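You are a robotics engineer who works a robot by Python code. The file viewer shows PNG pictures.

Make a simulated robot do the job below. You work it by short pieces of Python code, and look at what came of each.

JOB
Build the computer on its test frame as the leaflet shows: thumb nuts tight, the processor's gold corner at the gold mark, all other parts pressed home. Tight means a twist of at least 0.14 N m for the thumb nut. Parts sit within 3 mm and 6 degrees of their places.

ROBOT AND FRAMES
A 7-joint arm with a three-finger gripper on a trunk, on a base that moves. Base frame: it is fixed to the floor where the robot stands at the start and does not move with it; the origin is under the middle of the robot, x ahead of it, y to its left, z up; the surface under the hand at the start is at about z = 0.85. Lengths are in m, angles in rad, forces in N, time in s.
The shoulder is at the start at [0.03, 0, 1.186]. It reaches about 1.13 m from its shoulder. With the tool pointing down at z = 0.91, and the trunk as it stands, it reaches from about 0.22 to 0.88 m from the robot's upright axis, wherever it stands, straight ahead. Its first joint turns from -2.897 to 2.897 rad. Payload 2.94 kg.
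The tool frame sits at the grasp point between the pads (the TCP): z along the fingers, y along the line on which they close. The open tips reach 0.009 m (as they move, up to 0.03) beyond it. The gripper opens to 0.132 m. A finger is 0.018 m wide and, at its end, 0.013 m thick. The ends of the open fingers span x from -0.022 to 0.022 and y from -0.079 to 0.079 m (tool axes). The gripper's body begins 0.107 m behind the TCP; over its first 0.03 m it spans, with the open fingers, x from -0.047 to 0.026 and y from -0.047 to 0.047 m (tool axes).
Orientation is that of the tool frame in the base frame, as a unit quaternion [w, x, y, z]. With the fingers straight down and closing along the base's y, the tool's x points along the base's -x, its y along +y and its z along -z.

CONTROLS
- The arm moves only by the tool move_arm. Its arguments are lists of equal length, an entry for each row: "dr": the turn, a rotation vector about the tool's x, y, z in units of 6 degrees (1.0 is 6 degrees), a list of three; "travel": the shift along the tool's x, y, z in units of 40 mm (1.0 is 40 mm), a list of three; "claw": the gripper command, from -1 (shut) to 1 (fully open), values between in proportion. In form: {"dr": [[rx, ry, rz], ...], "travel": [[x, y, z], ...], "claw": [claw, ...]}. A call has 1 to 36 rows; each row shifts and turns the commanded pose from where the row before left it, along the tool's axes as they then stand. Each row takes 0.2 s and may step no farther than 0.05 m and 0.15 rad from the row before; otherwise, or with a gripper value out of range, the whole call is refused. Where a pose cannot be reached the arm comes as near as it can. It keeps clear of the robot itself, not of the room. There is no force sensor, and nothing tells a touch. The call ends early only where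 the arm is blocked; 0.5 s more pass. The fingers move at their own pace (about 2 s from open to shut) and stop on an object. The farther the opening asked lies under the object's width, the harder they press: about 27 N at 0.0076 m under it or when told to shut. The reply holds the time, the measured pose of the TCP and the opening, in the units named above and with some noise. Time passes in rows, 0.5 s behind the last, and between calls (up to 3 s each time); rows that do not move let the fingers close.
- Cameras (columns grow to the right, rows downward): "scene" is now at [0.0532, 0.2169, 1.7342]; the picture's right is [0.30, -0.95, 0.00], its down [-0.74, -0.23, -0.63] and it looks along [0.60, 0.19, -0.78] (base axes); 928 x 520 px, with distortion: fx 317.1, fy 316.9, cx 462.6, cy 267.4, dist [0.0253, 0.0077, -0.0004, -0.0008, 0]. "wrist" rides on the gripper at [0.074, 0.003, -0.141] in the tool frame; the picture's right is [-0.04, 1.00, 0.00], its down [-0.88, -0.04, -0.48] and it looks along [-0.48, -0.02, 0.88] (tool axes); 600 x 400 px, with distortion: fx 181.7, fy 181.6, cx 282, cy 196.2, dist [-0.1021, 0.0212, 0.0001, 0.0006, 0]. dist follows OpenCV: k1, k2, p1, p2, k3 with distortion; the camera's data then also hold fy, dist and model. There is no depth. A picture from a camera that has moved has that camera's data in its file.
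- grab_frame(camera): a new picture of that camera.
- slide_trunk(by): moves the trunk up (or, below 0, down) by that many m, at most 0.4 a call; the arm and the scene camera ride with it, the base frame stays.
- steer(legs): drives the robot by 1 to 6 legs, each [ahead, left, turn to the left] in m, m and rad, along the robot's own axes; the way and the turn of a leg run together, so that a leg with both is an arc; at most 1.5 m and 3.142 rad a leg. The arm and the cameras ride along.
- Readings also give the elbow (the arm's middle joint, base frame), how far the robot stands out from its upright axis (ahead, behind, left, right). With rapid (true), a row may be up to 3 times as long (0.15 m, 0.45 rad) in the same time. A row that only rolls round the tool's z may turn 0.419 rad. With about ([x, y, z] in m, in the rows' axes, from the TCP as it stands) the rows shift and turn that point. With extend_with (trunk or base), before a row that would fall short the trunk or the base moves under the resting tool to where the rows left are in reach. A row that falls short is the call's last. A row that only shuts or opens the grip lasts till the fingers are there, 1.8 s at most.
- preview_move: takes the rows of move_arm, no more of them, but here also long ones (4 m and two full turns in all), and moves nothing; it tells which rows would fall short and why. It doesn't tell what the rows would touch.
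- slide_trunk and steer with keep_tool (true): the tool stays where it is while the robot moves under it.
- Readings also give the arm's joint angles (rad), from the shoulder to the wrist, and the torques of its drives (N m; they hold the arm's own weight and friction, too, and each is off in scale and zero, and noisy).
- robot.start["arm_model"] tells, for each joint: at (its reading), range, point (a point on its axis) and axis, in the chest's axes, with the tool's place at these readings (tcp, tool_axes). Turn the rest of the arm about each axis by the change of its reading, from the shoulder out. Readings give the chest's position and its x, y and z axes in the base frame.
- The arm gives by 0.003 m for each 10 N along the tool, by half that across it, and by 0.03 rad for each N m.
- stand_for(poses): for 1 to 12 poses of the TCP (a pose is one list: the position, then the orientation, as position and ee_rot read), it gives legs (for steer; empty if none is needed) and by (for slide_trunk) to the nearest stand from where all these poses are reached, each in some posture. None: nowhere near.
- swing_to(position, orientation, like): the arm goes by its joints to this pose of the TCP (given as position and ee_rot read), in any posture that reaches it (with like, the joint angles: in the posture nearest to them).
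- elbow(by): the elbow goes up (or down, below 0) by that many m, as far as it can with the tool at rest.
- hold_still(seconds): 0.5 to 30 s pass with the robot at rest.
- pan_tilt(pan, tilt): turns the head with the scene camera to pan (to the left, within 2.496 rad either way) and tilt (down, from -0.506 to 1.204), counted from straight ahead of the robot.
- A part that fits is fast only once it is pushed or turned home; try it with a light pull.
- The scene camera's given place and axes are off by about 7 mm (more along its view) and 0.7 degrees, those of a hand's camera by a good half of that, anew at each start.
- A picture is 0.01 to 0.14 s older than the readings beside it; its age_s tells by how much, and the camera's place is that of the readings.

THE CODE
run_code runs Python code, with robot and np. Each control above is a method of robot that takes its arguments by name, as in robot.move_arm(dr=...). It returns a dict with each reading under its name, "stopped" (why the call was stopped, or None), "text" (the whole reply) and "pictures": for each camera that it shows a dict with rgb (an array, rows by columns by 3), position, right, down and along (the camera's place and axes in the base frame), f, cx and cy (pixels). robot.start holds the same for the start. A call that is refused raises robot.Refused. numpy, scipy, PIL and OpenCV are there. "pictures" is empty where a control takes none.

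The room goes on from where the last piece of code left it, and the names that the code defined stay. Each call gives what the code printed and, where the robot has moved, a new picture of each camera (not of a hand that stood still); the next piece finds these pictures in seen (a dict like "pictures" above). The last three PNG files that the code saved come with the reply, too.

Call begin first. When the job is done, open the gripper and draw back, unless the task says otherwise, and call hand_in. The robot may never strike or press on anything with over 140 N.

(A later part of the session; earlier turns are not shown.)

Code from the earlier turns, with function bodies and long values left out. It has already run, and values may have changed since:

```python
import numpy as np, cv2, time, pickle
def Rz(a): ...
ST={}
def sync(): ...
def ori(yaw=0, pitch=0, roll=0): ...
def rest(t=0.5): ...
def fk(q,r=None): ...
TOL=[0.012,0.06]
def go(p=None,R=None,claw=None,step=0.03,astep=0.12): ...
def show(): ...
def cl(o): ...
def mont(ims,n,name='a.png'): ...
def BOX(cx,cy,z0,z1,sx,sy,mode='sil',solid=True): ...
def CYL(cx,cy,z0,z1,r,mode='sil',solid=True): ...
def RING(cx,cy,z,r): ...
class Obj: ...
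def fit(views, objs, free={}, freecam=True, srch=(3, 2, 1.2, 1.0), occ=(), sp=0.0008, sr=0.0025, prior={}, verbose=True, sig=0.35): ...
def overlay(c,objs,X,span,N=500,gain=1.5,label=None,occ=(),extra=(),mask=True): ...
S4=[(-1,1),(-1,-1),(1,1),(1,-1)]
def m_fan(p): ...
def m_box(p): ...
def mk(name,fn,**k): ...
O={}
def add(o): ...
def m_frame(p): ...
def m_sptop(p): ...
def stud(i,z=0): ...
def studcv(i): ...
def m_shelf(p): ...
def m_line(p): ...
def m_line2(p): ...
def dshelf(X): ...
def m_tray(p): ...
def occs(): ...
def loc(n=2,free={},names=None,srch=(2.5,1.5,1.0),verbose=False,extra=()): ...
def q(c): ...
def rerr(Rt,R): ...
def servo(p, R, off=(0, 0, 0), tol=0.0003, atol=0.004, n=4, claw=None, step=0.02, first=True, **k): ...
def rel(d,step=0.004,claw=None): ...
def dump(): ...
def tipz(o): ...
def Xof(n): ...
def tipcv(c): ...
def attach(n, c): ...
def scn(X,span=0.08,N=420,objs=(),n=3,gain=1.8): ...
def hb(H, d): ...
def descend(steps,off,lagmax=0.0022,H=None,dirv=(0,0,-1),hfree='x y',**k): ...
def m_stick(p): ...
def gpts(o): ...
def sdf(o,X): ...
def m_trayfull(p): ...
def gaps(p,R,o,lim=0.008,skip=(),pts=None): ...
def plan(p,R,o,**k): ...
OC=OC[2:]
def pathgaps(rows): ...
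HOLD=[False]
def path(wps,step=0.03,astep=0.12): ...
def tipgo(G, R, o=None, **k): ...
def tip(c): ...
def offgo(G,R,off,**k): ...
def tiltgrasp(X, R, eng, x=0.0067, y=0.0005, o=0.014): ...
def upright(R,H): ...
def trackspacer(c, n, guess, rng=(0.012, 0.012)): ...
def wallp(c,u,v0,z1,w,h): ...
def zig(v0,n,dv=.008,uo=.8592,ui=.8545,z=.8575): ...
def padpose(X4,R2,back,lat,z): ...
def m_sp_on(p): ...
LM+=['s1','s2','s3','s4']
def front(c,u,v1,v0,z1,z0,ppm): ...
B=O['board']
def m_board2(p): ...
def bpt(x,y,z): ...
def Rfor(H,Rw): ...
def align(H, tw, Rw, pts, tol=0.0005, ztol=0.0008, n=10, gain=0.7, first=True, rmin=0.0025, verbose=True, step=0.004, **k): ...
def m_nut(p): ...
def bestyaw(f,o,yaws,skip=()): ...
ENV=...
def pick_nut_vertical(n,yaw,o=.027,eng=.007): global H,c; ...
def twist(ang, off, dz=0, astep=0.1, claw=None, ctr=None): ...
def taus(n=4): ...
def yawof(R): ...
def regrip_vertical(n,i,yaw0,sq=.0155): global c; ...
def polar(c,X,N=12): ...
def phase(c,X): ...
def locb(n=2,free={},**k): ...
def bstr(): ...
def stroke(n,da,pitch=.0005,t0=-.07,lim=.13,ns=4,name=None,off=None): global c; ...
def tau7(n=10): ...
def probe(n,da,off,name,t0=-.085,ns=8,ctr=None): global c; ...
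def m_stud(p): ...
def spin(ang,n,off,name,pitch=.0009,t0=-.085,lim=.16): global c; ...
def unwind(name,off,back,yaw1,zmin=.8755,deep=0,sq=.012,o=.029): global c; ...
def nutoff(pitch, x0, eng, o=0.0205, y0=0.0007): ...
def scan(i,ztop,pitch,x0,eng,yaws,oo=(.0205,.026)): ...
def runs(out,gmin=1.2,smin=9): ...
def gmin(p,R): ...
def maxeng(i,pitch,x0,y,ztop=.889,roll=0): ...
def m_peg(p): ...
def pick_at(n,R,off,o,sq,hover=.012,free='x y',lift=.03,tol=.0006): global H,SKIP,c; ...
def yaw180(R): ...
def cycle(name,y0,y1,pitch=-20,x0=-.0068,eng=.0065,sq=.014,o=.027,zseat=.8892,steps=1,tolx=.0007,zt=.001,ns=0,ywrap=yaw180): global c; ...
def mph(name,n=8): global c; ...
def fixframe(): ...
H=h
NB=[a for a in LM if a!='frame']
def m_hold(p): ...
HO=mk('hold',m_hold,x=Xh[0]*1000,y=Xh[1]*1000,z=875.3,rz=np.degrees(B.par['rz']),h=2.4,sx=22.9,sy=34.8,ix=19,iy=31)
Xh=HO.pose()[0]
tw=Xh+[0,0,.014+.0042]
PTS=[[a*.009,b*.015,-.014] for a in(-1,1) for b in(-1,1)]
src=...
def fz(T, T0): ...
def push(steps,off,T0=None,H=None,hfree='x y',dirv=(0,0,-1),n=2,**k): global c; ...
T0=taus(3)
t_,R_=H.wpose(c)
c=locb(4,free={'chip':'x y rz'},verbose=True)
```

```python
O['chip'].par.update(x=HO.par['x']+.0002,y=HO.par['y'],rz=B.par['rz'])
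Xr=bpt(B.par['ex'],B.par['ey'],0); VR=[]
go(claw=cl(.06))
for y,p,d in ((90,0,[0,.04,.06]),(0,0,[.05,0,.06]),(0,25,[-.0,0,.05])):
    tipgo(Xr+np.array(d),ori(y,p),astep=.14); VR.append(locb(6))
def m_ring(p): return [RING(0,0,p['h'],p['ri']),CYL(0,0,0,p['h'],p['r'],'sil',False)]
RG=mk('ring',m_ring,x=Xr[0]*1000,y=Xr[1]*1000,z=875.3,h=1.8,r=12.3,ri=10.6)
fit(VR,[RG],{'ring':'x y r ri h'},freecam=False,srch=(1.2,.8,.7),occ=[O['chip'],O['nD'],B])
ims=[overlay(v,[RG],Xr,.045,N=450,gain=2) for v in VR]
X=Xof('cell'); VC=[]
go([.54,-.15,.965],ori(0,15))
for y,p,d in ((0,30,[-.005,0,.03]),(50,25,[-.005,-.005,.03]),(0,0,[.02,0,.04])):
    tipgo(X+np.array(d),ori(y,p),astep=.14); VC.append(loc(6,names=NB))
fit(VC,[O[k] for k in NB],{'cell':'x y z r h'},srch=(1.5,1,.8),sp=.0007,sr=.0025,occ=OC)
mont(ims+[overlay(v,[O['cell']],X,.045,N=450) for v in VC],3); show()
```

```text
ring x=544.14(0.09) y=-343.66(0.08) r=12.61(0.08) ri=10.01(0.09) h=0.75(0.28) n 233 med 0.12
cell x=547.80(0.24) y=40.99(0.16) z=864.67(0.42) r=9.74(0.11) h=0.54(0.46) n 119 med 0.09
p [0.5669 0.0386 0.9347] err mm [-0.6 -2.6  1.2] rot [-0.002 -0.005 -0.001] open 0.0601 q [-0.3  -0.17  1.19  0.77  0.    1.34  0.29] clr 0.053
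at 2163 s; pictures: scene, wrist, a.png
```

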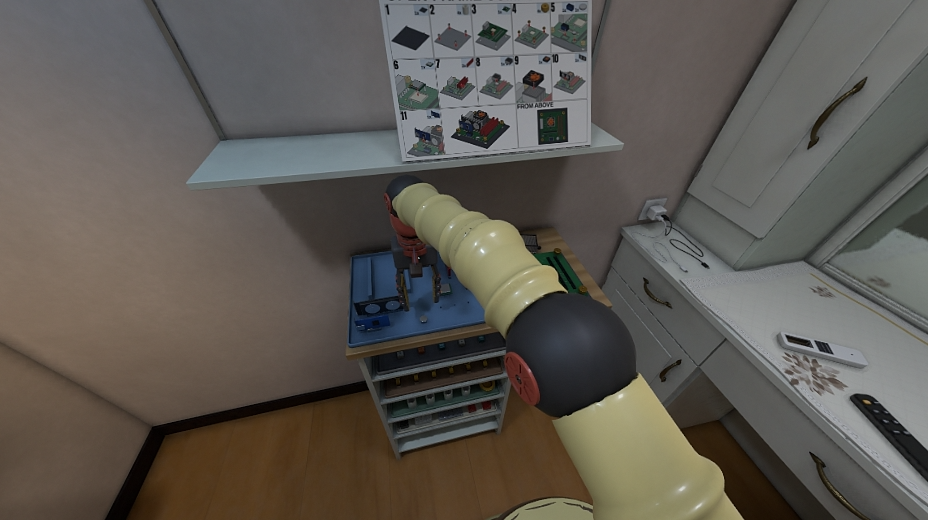

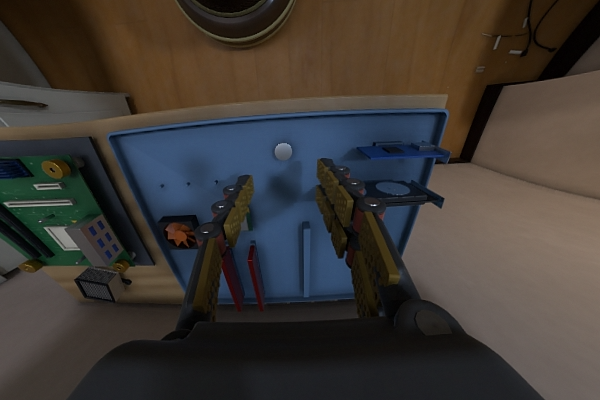

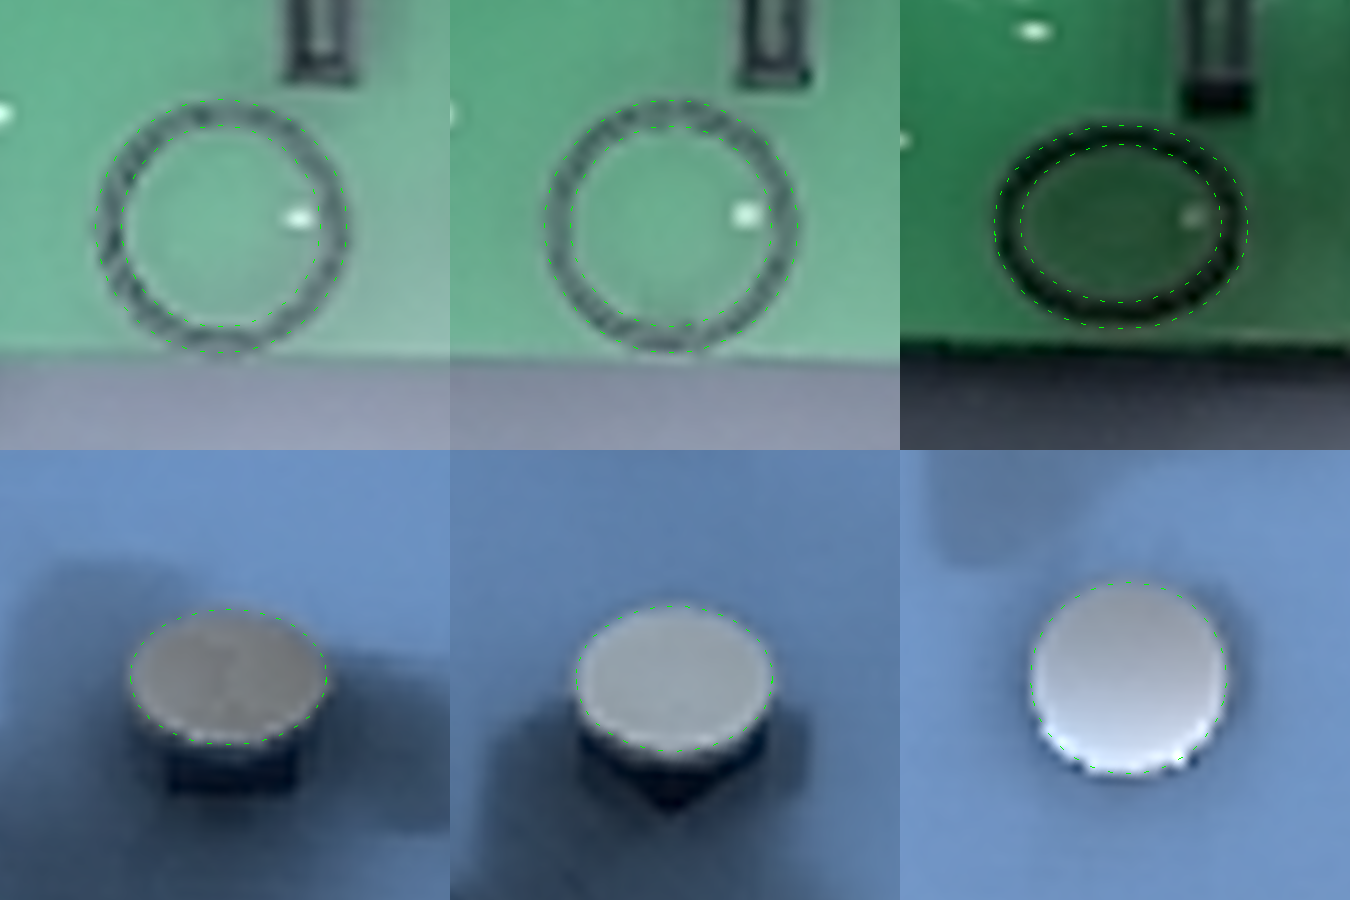

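```python
def m_cell(p): return [CYL(0,0,-p['h'],0,p['r'],'top')]
C=O['cell']; C.fn=m_cell; C.par.update(z=.8644,h=.0032,r=.00975)
fit(VC,[C],{'cell':'x y z r'},freecam=False,srch=(1.2,1,.8),occ=OC)
ENV.append(mk('ped',m_box,x=C.par['x']*1000,y=C.par['y']*1000,z=861.2,rz=1.26,h=9,sx=14,sy=14))
R=ori(0); off=np.array([.0001,.0012,tipz(.02)-.0028]); X=Xof('cell')
offgo(X+[0,0,.025],R,off,claw=cl(.028))
c=servo(X+[0,0,.010],R,off=off,tol=.0008,n=2,free={'cell':'x y'},verbose=True,step=.01,names=NB); X=Xof('cell')
c=servo(X,R,off=off,tol=.0004,n=6,step=.004,names=NB,atol=.008); print(gaps(c['p'],c['R'],.028))
c0=loc(5,names=NB); print((c0['p']+c0['R']@[0,0,tipz(.02)])*1000)
mont([overlay(c0,[C],X,.05,N=500,extra=tipcv(c0))],1)
```

```text
cell x=547.81(0.18) y=40.99(0.13) z=864.40(0.26) r=9.84(0.08) n 102 med 0.09
cell x=547.82(0.29) y=41.33(0.29) n 34 med 0.13
  servo [0.17 0.4  1.27] [ 2.9 -1.4 -0.1] sd [0.26 0.23 0.25]
cell x=548.16(0.28) y=41.46(0.28) n 34 med 0.09
  servo [-1.08  0.33 -0.03] [ 2.8 -1.6  0.8] sd [0.25 0.23 0.25]
cell x=547.93(0.29) y=41.06(0.29) n 34 med 0.07
  servo [ 0.36  0.43 -0.33] [ 3.  -0.5  0.1] sd [0.25 0.23 0.25]
  servo [0.62 0.78 0.04] [-4.1 -0.8  0.4] sd [0.18 0.13 0.22]
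  servo [-0.44 -0.1  -0.22] [-3.8 -1.4  0.3] sd [0.18 0.13 0.23]
  servo [-0.21 -0.36  0.33] [-4.4 -1.7  0.1] sd [0.18 0.13 0.23]
  servo [0.11 0.49 0.19] [-4.2 -1.   0.4] sd [0.18 0.13 0.22]
  servo [ 0.19 -0.8  -0.45] [-4.2 -1.6  0.1] sd [0.18 0.14 0.23]
  servo [ 0.51 -0.05  0.58] [-3.6 -1.8  0.5] sd [0.18 0.13 0.22]
  servo [-0.28  0.03  0.18] [-4.  -1.6  0.3] sd [0.18 0.13 0.22]
{'floor': 8.0, 'ped': 5.7, 'cell': 3.4}
[548.3152  39.8357 861.399 ]
at 2170 s; pictures: scene, wrist, a.png
```

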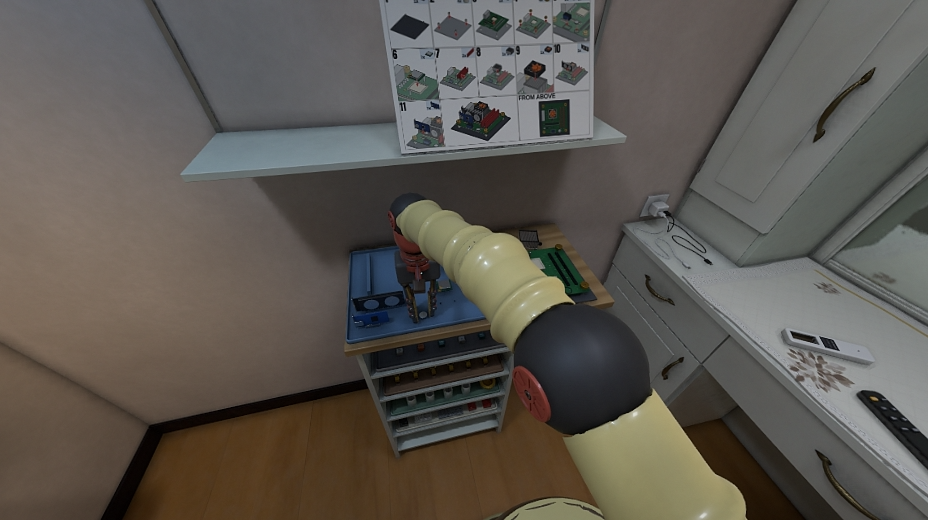

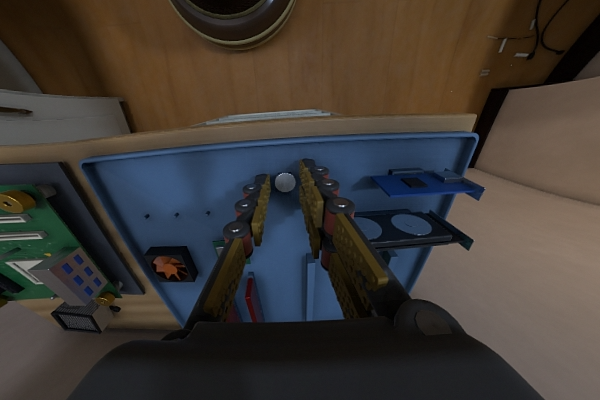

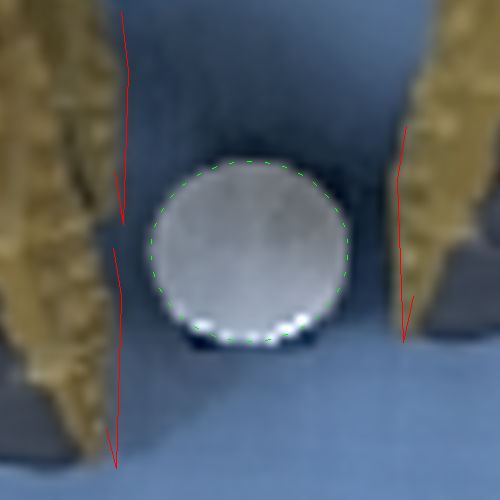

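```python
SKIP={'cell','ped'}
go(claw=cl(.0225)); rest(.5); c1=loc(4,free={'cell':'x y'},names=NB,verbose=True); print(ST['open'])
go(claw=cl(.015)); rest(.5); c2=loc(4,free={'cell':'x y'},names=NB,verbose=True); print(ST['open'],(c2['p']+c2['R']@[0,0,tipz(.02)])*1000)
H=attach('cell',c2); print(H)
rel([0,0,.003],step=.002); c3=loc(4,names=[a for a in NB if a!='cell']); h=H.copy(); fit([c3],[h],{h.name:'x y'},freecam=False,srch=(2,1.2,1)); print(ST['open'],(c3['p']+c3['R']@[0,0,tipz(.02)])*1000)
mont([overlay(v,[H],X,.05,N=500,extra=tipcv(v)) for v in (c1,c2,c3)],3)
```

```text
cell x=548.06(0.30) y=41.17(0.32) n 27 med 0.13
0.022
cell x=549.14(0.33) y=43.19(0.37) n 18 med 0.18
0.0151 [548.1813  40.2211 863.2551]
cell_h x=-0.96 y=2.97 z=28.84 rx=0.00d ry=0.00d rz=0.00d h=3.20 r=9.84
cell_h x=0.93(0.19) y=2.60(0.31) n 16 med 0.05
0.0151 [548.0948  40.2589 865.4083]
at 2174 s; pictures: scene, wrist, a.png
```

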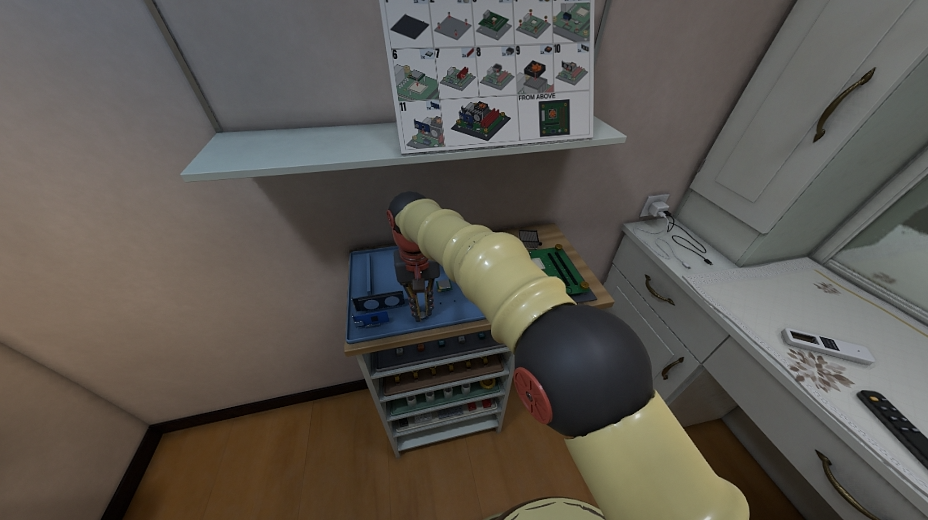

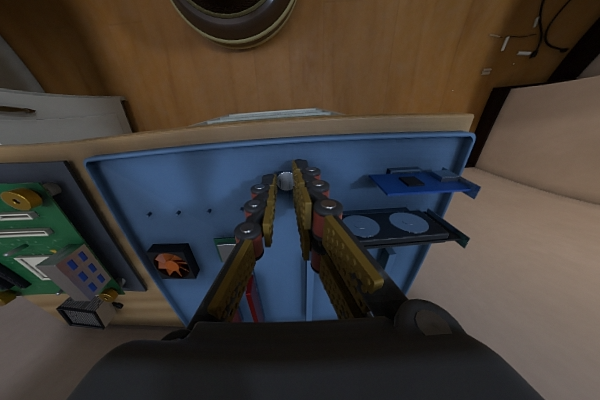

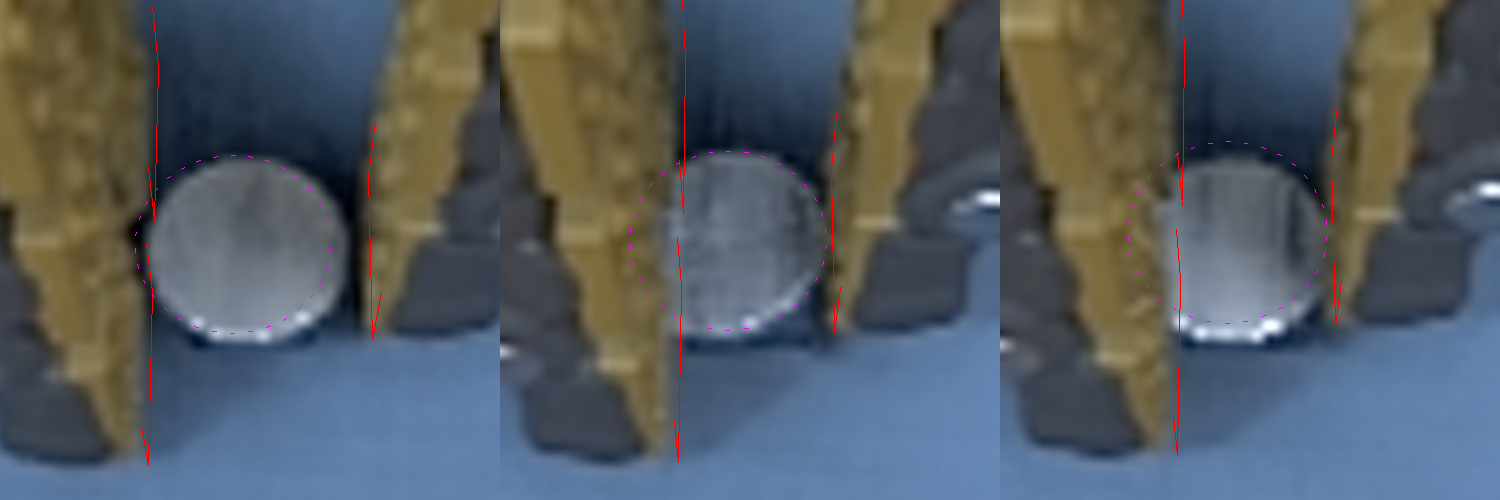

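```python
rel([0,0,.003]); go(claw=cl(.029)); rest(.5)
c=loc(5,free={'cell':'x y'},names=NB,verbose=True); X=Xof('cell')
off=np.array([.0001,.0016,tipz(.02)-.006])
c=servo(X+[0,0,.008],R,off=off,tol=.0007,n=3,free={'cell':'x y'},verbose=True,step=.004,names=NB); X=Xof('cell')
c=servo(X,R,off=off,tol=.0005,n=4,step=.004,names=NB,atol=.008); print(gaps(c['p'],c['R'],.028),gaps(c['p'],c['R'],.019))
c1=loc(4,free={'cell':'x y'},names=NB); print((c1['p']+c1['R']@[0,0,tipz(.02)])*1000)
go(claw=cl(.014)); rest(.5); c2=loc(4,free={'cell':'x y'},names=NB,verbose=True); print(ST['open'],(c2['p']+c2['R']@[0,0,tipz(.02)])*1000)
H=attach('cell',c2); print(H)
rel([0,0,.003],step=.002); c3=loc(4,names=[a for a in NB if a!='cell']); h=H.copy(); fit([c3],[h],{h.name:'x y'},freecam=False,srch=(2,1.2,1)); print(ST['open'],(c3['p']+c3['R']@[0,0,tipz(.02)])*1000)
mont([overlay(v,[H],X,.05,N=500,extra=tipcv(v)) for v in (c1,c2,c3)],3)
```

```text
cell x=548.22(0.29) y=42.86(0.29) n 32 med 0.09
cell x=548.19(0.28) y=42.67(0.29) n 34 med 0.06
  servo [-0.44 -0.2  -0.81] [1.7 3.4 0.2] sd [0.26 0.24 0.26]
cell x=548.04(0.29) y=42.61(0.30) n 34 med 0.09
  servo [-0.27 -0.21 -0.2 ] [1.7 3.4 0.2] sd [0.27 0.25 0.27]
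  servo [ 0.57  0.36 -0.5 ] [ 1.8  1.9 -0.3] sd [0.18 0.14 0.22]
  servo [-0.24  0.4   0.19] [1.9 3.2 0.3] sd [0.18 0.14 0.22]
  servo [-0.21  0.37  0.27] [1.7 3.  0.1] sd [0.18 0.13 0.22]
  servo [-0.15  0.36  0.23] [1.7 3.  0.1] sd [0.18 0.13 0.22]
{'floor': 4.7, 'table': 7.5, 'ped': 6.5, 'cell': 2.8} {'floor': 5.4, 'ped': 2.0, 'cell': -1.2}
[548.259   40.9274 858.3188]
cell x=547.84(0.32) y=42.79(0.38) n 21 med 0.22
0.0191 [547.444   41.6229 859.5381]
cell_h x=-0.40 y=1.15 z=25.11 rx=0.00d ry=0.00d rz=0.00d h=3.20 r=9.84
cell_h x=-0.34(0.21) y=1.17(0.29) n 21 med 0.25
0.0191 [547.3904  41.5681 862.3305]
at 2181 s; pictures: scene, wrist, a.png
```

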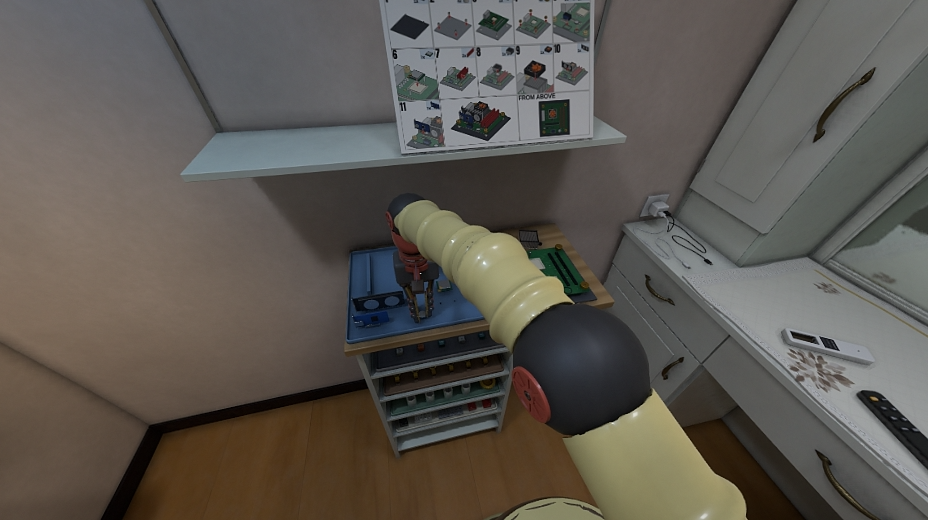

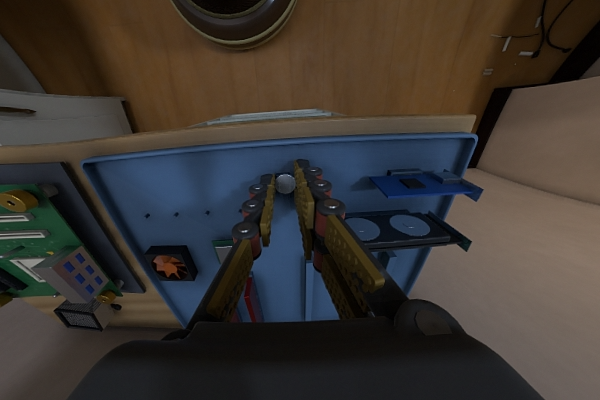

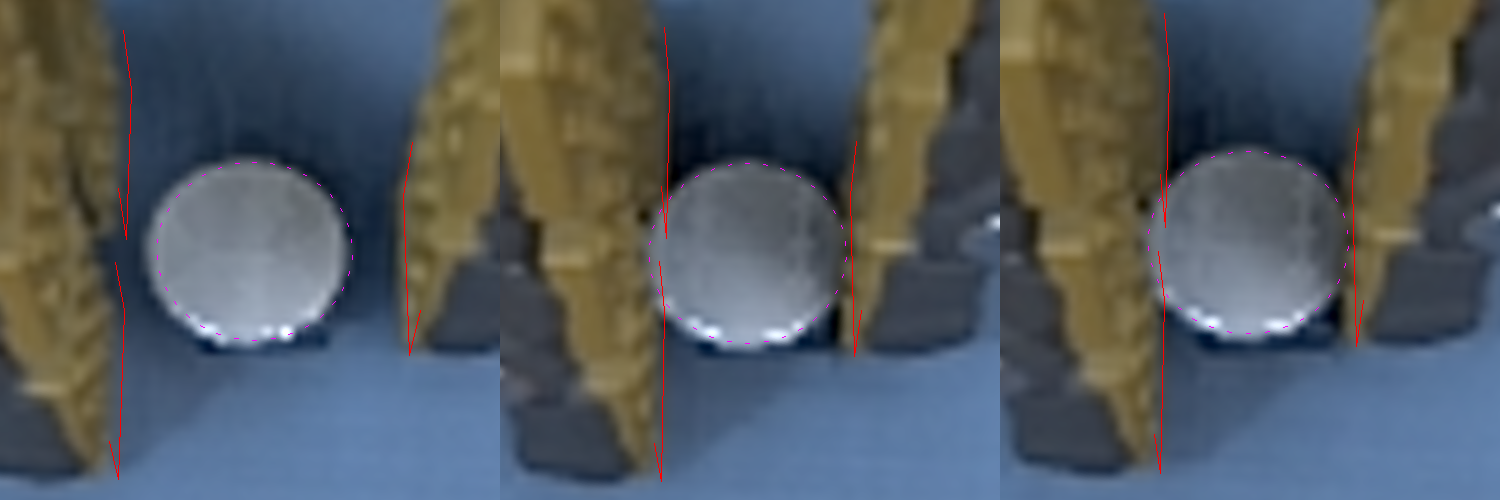

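```python
LM.remove('cell'); NB=[a for a in LM if a!='frame']; C.par['z']=0; HOLD[0]=True
for k in range(3):
    rest(5); c=loc(5,names=NB); h=H.copy(); fit([c],[h],{h.name:'x y'},freecam=False,srch=(2,1.2,1)); print(ST['open'])
mont([overlay(c,[H],X,.05,N=500,extra=tipcv(c))],1)
```

```text
cell_h x=-0.33(0.21) y=1.16(0.29) n 21 med 0.24
0.0191
cell_h x=-0.33(0.21) y=1.17(0.30) n 21 med 0.25
0.0191
cell_h x=-0.32(0.21) y=1.18(0.29) n 21 med 0.24
0.0191
at 2196 s; pictures: scene, wrist, a.png
```

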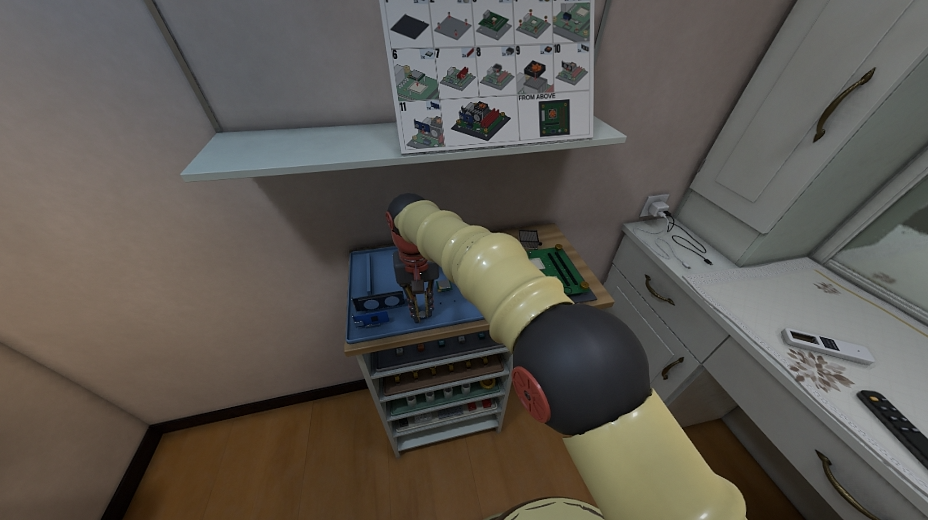

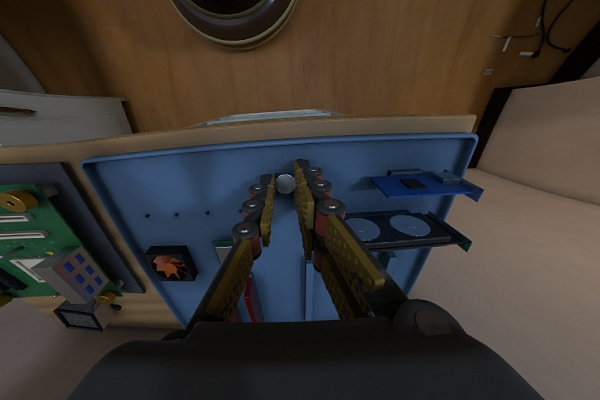

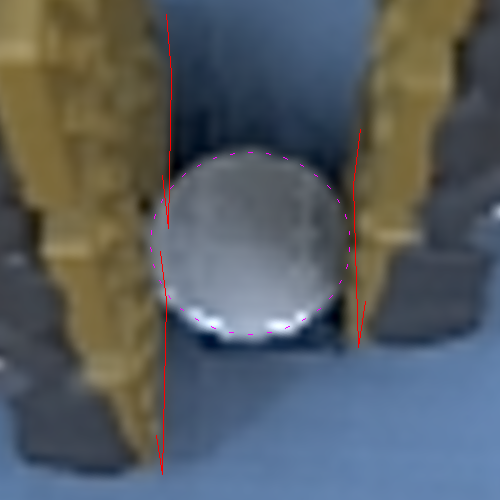

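```python
H=h; off=hb(H,0); R=upright(ori(0),H)
rel([0,0,.008],step=.003); SKIP=set(); rel([0,0,.045],step=.012)
Xr=RG.pose()[0]
offgo([.545,-.20,.925],R,off,step=.02); offgo([Xr[0],Xr[1],.915],R,off,step=.02)
c=locb(4); h=H.copy(); fit([c],[h],{h.name:'x y'},freecam=False,srch=(2,1.2,1)); print(ST['open'],bstr())
ST['bp']=ST['cp']-c['p']; ST['ba']=rerr(ST['cR'],c['R'])
plan(np.array([Xr[0],Xr[1],.8805])-R@off,R,.019); plan(np.array([Xr[0],Xr[1],.8805])-R@off,R,.026)
c=servo([Xr[0],Xr[1],.892],R,off=off,tol=.0008,n=2,step=.008,names=NB)
c=loc(6,names=NB); r2=RG.copy(); fit([c],[r2],{'ring':'x y'},freecam=False,srch=(1.2,.8,.7),occ=[H,O['chip']]); print(RG)
mont([overlay(c,[RG,H],Xr,.06,N=600,gain=2,extra=tipcv(c))],1)
```

```text
cell_h x=-0.35(0.20) y=1.17(0.27) n 21 med 0.13
0.0191 B 626.1 -309.0 -0.38
gaps {'board': -0.5} shelf 0.087 q [ 0.37 -0.16  1.15  0.84 -0.01  1.3  -0.37]
gaps {'board': -0.2} shelf 0.087 q [ 0.37 -0.16  1.15  0.84 -0.01  1.3  -0.37]
  servo [-0.68 -2.3  -0.48] [-3.9 -4.1  1.4] sd [0.11 0.1  0.19]
  servo [0.48 0.41 0.98] [-4.5 -3.9  1.4] sd [0.12 0.1  0.19]
  servo [0.33 0.43 0.66] [-4.1 -4.4  1.2] sd [0.12 0.1  0.19]
ring x=544.17(0.25) y=-343.35(0.35) n 21 med 0.21
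ring x=544.14 y=-343.66 z=875.30 rx=0.00d ry=0.00d rz=0.00d h=0.75 r=12.61 ri=10.01
at 2208 s; pictures: scene, wrist, a.png
```

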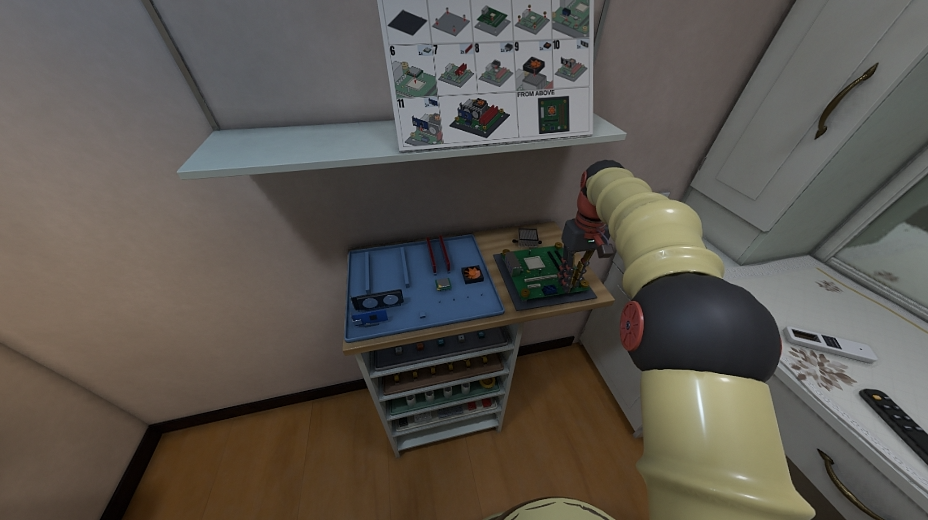

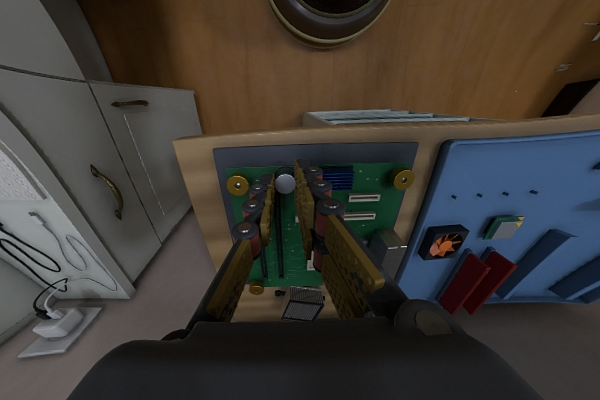

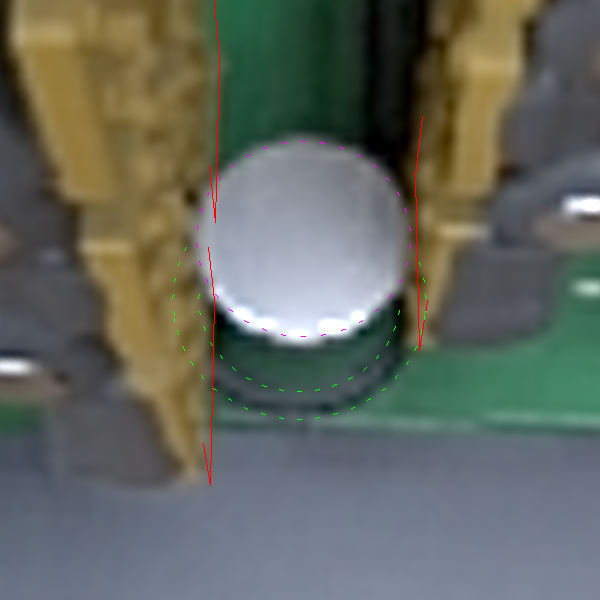

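```python
SKIP={'board'}
tg=np.array([Xr[0],Xr[1]+.00015,.8828])
c=servo(tg,R,off=off,tol=.00035,n=8,step=.003,names=NB,atol=.008); T0=taus(3)
c=push([.0008]*4,off,T0,None,names=NB,n=3); print(Xr*1000)
mont([overlay(c,[RG,H],Xr,.06,N=600,gain=2,extra=tipcv(c))],1)
```

```text
servo [-0.29 -1.28 -0.62] [ 6.   0.2 -7.3] sd [0.11 0.1  0.18]
  servo [-0.08  0.21  0.04] [-3.1  2.2  1.7] sd [0.11 0.1  0.18]
cmd 0.8 [ 544.23 -343.7   882.18] F [-0.2  0.3  0.1] o 0.0191 
cmd 1.6 [ 544.31 -343.85  881.86] F [0.3 0.3 0.8] o 0.0191 
cmd 2.4 [ 544.33 -343.85  881.85] F [-0.7  0.3  2.3] o 0.0191 
cmd 3.2 [ 544.31 -343.9   881.9 ] F [-0.   0.5  1.7] o 0.0191 
[ 544.1354 -343.6562  875.3   ]
at 2212 s; pictures: scene, wrist, a.png
```

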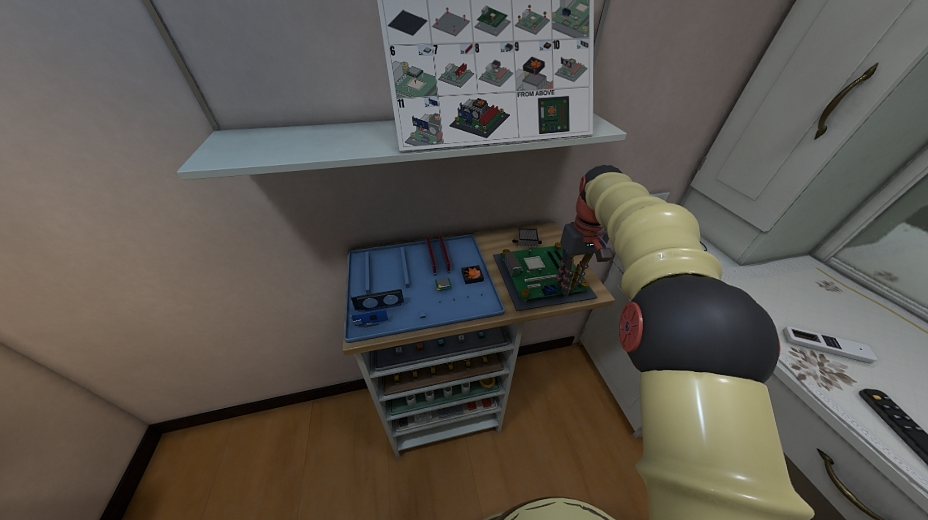

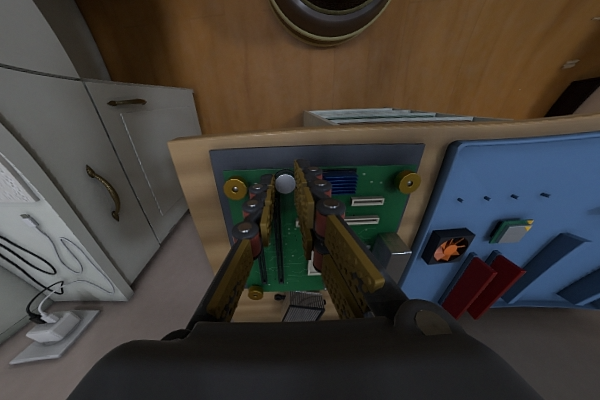

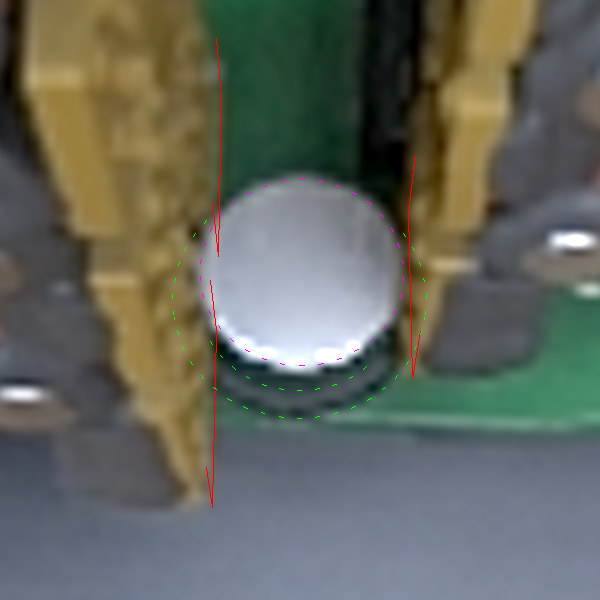

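```python
rel([0,0,.001]); go(claw=cl(.0235)); HOLD[0]=False; rest(.5)
C.par.update(x=Xr[0],y=Xr[1],z=.8785,rx=0,ry=0); C.R0=np.eye(3)
c1=loc(5,names=NB)
rel([0,0,.004],step=.002); go(claw=cl(.034)); rel([0,0,.012]); c2=loc(6,names=NB)
fit([c2],[C],{'cell':'x y'},freecam=False,srch=(2,1.2,1))
mont([overlay(v,[RG,C],Xr,.05,N=600,gain=2) for v in (c1,c2)],2)
```

```text
cell x=543.80(0.17) y=-343.65(0.16) n 34 med 0.07
at 2217 s; pictures: scene, wrist, a.png
```

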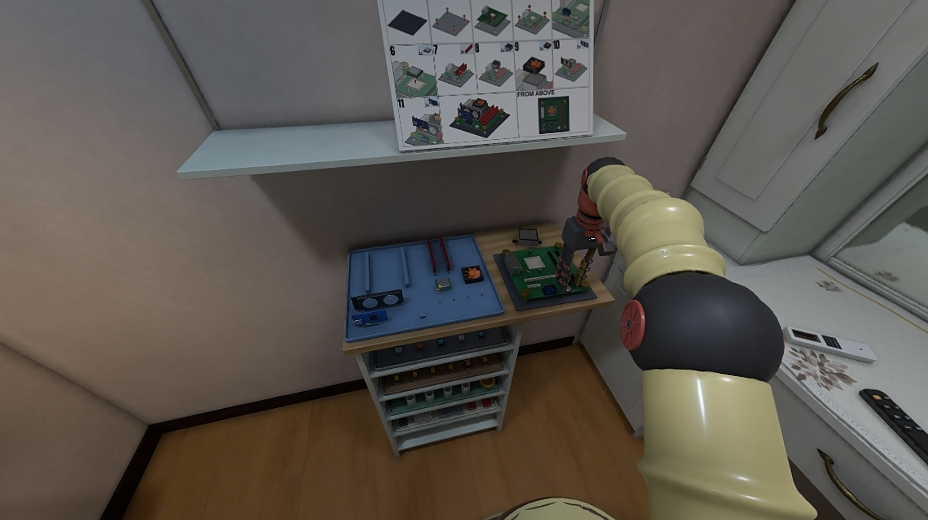

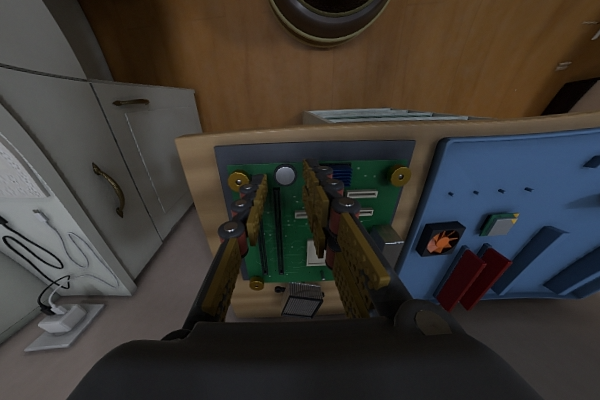

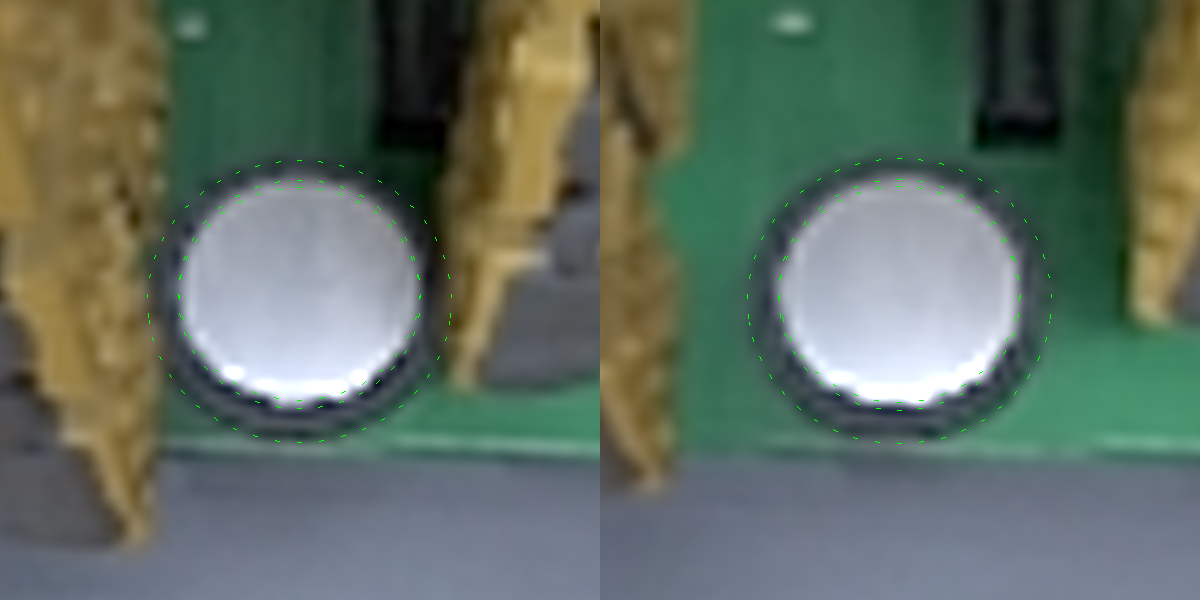

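```python
go(claw=-1); rest(.5); print(ST['open']); TIP0=np.array([0,.0008,tipz(0)]); print(TIP0)
tg=np.array([Xr[0],Xr[1]-.0005,.8815]); R=ori(0)
print(gaps(tg-[0,0,.003]-R@TIP0,R,0.0))
c=servo(tg,R,off=TIP0,tol=.0006,n=4,step=.004,names=NB); T0=taus(3); TOL[0]=.025
c=push([.001]*4+[.0015]*7,TIP0,T0,None,names=NB)
c=push([-.004,-.004,-.003,-.003],TIP0,T0,None,names=NB); TOL[0]=.012
```

```text
0.0001
[0.     0.0008 0.0274]
{'board': 1.9, 'cell': 0.0}
  servo [-0.24  0.09  0.53] [-1.7 -2.1  0.9] sd [0.12 0.11 0.19]
cmd 1.0 [ 544.35 -344.42  880.63] F [ 0.4 -0.3  1.1] o 0.0001 
cmd 2.0 [ 544.33 -344.1   879.5 ] F [-0.1 -0.5 -0.4] o 0.0001 
cmd 3.0 [ 544.45 -344.14  878.24] F [-0.2  0.1  0.9] o 0.0001 
cmd 4.0 [ 544.43 -344.19  878.12] F [-0.5  0.1  2.2] o 0.0001 
cmd 5.5 [ 544.44 -344.29  877.95] F [-1.   1.1  4.5] o 0.0001 
cmd 7.0 [ 544.46 -344.06  878.07] F [-1.1  2.4  7.3] o 0.0001 
cmd 8.5 [ 544.46 -344.07  878.02] F [-1.9  0.6  9.7] o 0.0001 
cmd 10.0 [ 544.45 -344.01  877.93] F [-2.9  1.1 11.5] o 0.0001 
cmd 11.5 [ 544.49 -344.03  877.87] F [-3.7  1.  15. ] o 0.0001 
cmd 13.0 [ 544.48 -344.05  877.82] F [-4.9  1.1 18.2] o 0.0001 
cmd 14.5 [ 544.5  -344.07  877.79] F [-6.2  1.  20.5] o 0.0001 
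cmd -4.0 [ 544.5  -344.06  877.82] F [-4.2  0.4 13.4] o 0.0001 
cmd -8.0 [ 544.51 -344.06  877.94] F [-0.1 -0.3  6.2] o 0.0001 
cmd -11.0 [ 544.48 -344.01  878.21] F [-0.1  0.5  0.6] o 0.0001 
cmd -14.0 [ 544.36 -344.51  881.12] F [0.3 0.1 0.5] o 0.0001
at 2228 s; pictures: scene, wrist
```

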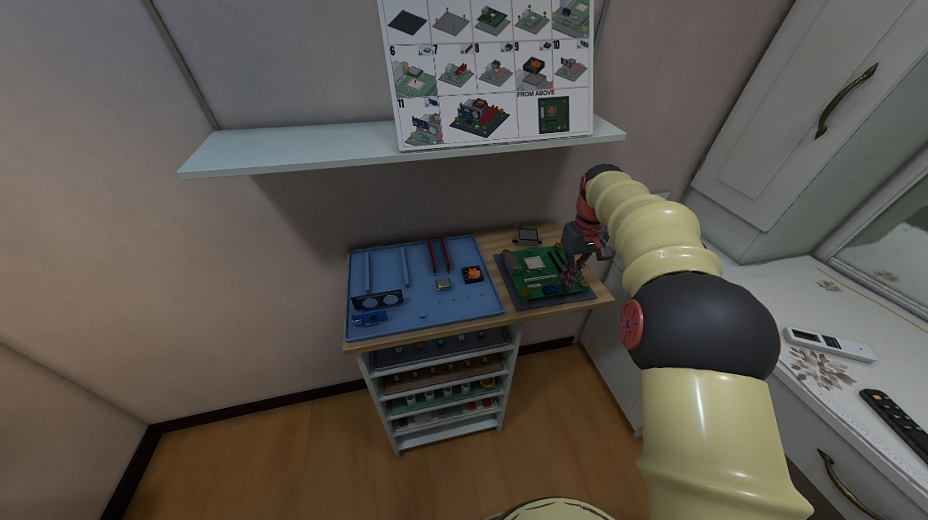

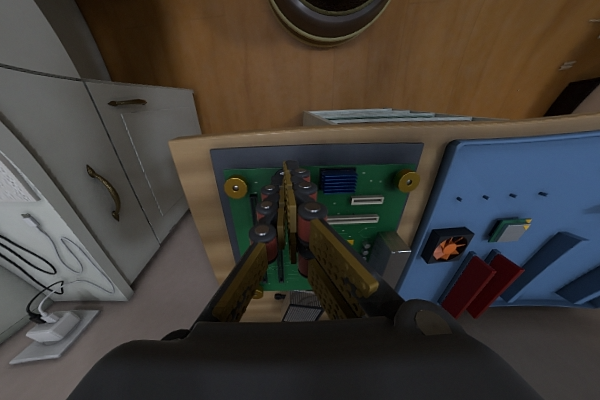

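```python
TOL[0]=.03
c=push([.003,.004,.004,.004,.003,.002],TIP0,T0,None,names=NB)
rel([0,0,.021],step=.004); rel([0,0,.016]); SKIP={'chip'}
Xc=Xof('chip'); R=ori(0)
c=servo(Xc+[0,0,.005],R,off=TIP0,tol=.0008,n=3,step=.008,names=NB); T0=taus(3)
c=push([.002,.002,.002,.004,.004,.004,.003],TIP0,T0,None,names=NB)
rel([0,0,.022],step=.004); TOL[0]=.012; SKIP=set(); rel([0,0,.03],step=.015); go(claw=cl(.05))
c=locb(5); print(bstr()); dump()
mont([overlay(c,[RG,C,O['chip']],(Xr+Xc)/2,.11,N=700,gain=2)],1)
```

```text
cmd 3.0 [ 544.57 -344.64  878.34] F [-0.3 -0.5  0.8] o 0.0001 
cmd 7.0 [ 544.74 -344.26  878.14] F [-1.8  1.2  7.4] o 0.0001 
cmd 11.0 [ 544.74 -344.25  878.02] F [-1.8  0.5 16.2] o 0.0001 
cmd 15.0 [ 544.75 -344.25  877.92] F [-5.4  0.8 22. ] o 0.0001 
cmd 18.0 [ 544.76 -344.24  877.85] F [-7.9  1.2 29.3] o 0.0001 
cmd 20.0 [ 544.73 -344.27  877.84] F [-7.9  1.2 30.9] o 0.0001 
  servo [ 0.02 -0.88 -1.4 ] [1.3 1.7 1.7] sd [0.1  0.12 0.16]
  servo [-0.23  0.07  0.47] [-0.5  1.3  1.3] sd [0.1  0.12 0.16]
cmd 2.0 [ 544.42 -294.7   891.18] F [-0.5  0.4  0. ] o 0.0001 
cmd 4.0 [ 544.37 -294.62  889.8 ] F [0.6 0.  1.6] o 0.0001 
cmd 6.0 [ 544.34 -294.61  889.83] F [-0.5 -0.2  3.7] o 0.0001 
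cmd 10.0 [ 544.33 -294.6   889.78] F [-2.9  0.3 13.1] o 0.0001 
cmd 14.0 [ 544.35 -294.59  889.71] F [-4.7  0.3 20.3] o 0.0001 
cmd 18.0 [ 544.38 -294.6   889.68] F [-6.5  0.5 25.8] o 0.0001 
cmd 21.0 [ 544.37 -294.6   889.65] F [-7.   0.3 32.7] o 0.0001 
B 626.0 -308.9 -0.35
at 2245 s; pictures: scene, wrist, a.png
```

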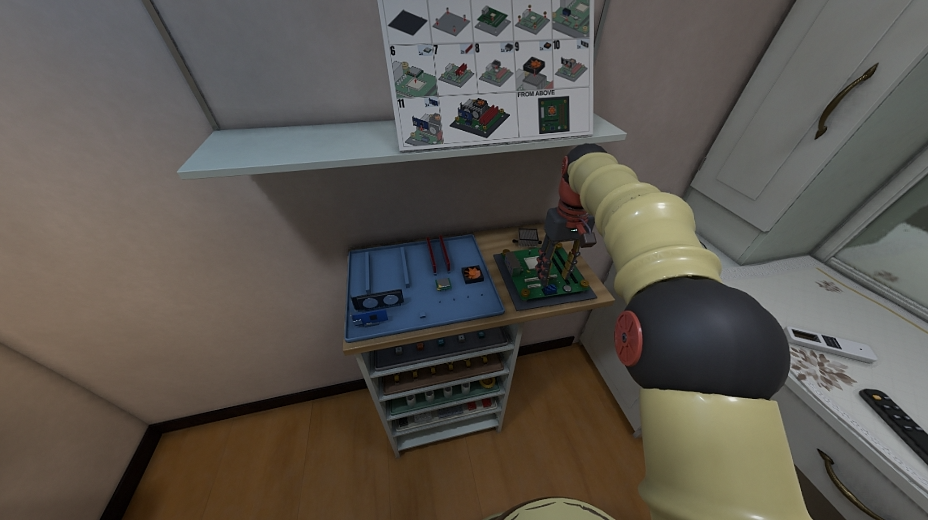

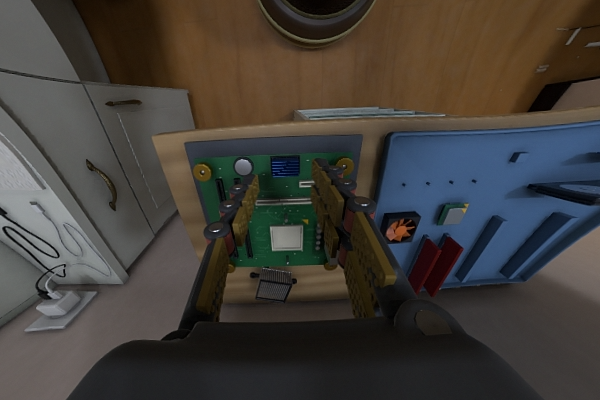

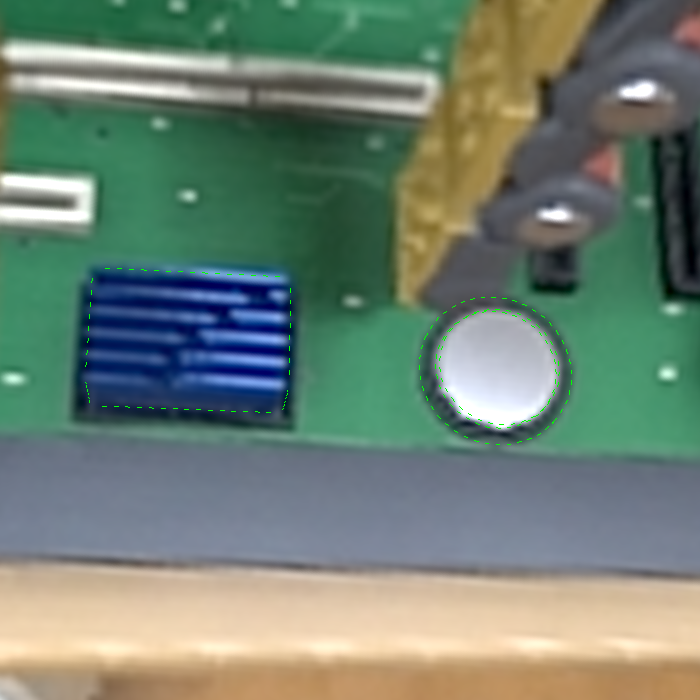

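```python
src='''
EXTRA=[]
def m_board3(p):
    g=m_board2(p)
    for a,b in S4: g+=[CYL(.0008+a*.082,.0001+b*.082,.0045,.0139,.0106,'sil'),CYL(.0008+a*.082,.0001+b*.082,0,.0045,.006,'none')]
    g+=[CYL(p['ex'],p['ey'],0,.003,.00984,'top'),BOX(p['cx'],p['cy'],0,.0143,.018,.030,'none')]
    return g+EXTRA
'''
open('lib29.py','w').write(src); exec(src)
B.fn=m_board3; DONE={}
for n in ('nA','nB','nC','nD','chip','cell','s1','s2','s3','s4'):
    DONE[n]=O.pop(n)
    if n in LM: LM.remove(n)
NB=[a for a in LM if a!='frame']; print(LM)
Xs=bpt(B.par['skx'],B.par['sky'],.004); VS=[]
go(claw=cl(.09))
for y,p,d in ((0,28,[-.03,0,.04]),(-60,25,[-.02,.02,.045]),(-170,-15,[-.04,0,.05])):
    tipgo(Xs+np.array(d),ori(y,p),astep=.14); VS.append(locb(6)); show()
ims=[overlay(v,[B],Xs,.10,N=600,gain=1.3) for v in VS]
X=Xof('cpu'); VC=[]
go([.60,-.15,.975],ori(-100,-10),astep=.14)
for y,p,d in ((-60,28,[-.015,.02,.04]),(0,35,[-.02,0,.035]),(0,12,[0.0,0,.05])):
    tipgo(X+np.array(d),ori(y,p),astep=.14); VC.append(loc(6,names=NB)); show()
fit(VC,[O[k] for k in NB],{'cpu':'x y z rz s s2 h t'},srch=(1.5,1,.8),sp=.0007,sr=.0025,occ=OC)
mont(ims+[overlay(v,[O['cpu']],X,.07,N=600) for v in VC],3)
```

```text
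['frame', 'cpu', 'fan', 'ram1', 'ram2', 'board']
p [ 0.6165 -0.2948  0.943 ] err mm [ 3.7 -0.7  2.9] rot [ 0.004 -0.001  0.001] open 0.0902 q [ 0.32 -0.43  1.3   0.96  0.21  0.85 -0.43] clr 0.126
p [ 0.6315 -0.2665  0.9479] err mm [ 2.1 -1.7  2.2] rot [-0.001 -0.006  0.002] open 0.0902 q [ 0.06 -0.24  1.23  0.79 -0.4   1.13  1.11] clr 0.051
p [ 0.6092 -0.2965  0.9557] err mm [ 1.  -1.2  3.5] rot [ 0.004 -0.002  0.003] open 0.0902 q [ 0.32 -0.26  1.24  0.75  0.14  1.18  2.6 ] clr 0.050
p [0.6193 0.0018 0.9258] err mm [ 2.  -2.3  1.9] rot [-0.003 -0.003  0.004] open 0.0902 q [-0.42 -0.14  1.24  0.69 -0.51  1.32  1.58] clr 0.071
p [ 0.6054 -0.0281  0.9208] err mm [ 1.7 -1.8  3.5] rot [-0.    -0.008  0.006] open 0.0902 q [-0.23 -0.63  1.42  1.14 -0.22  0.62  0.35] clr 0.166
p [ 0.6333 -0.0267  0.9388] err mm [ 0.3 -0.4  2.5] rot [ 0.001 -0.004  0.006] open 0.0902 q [-0.18 -0.17  1.12  0.84 -0.04  1.14  0.18] clr 0.044
cpu x=639.33(0.19) y=-27.19(0.09) z=863.89(0.29) rz=1.33(0.32)d s=39.82(0.22) s2=30.40(0.19) h=4.33(0.30) t=1.08(0.35) n 399 med 0.17
at 2262 s; pictures: scene, wrist, a.png
```

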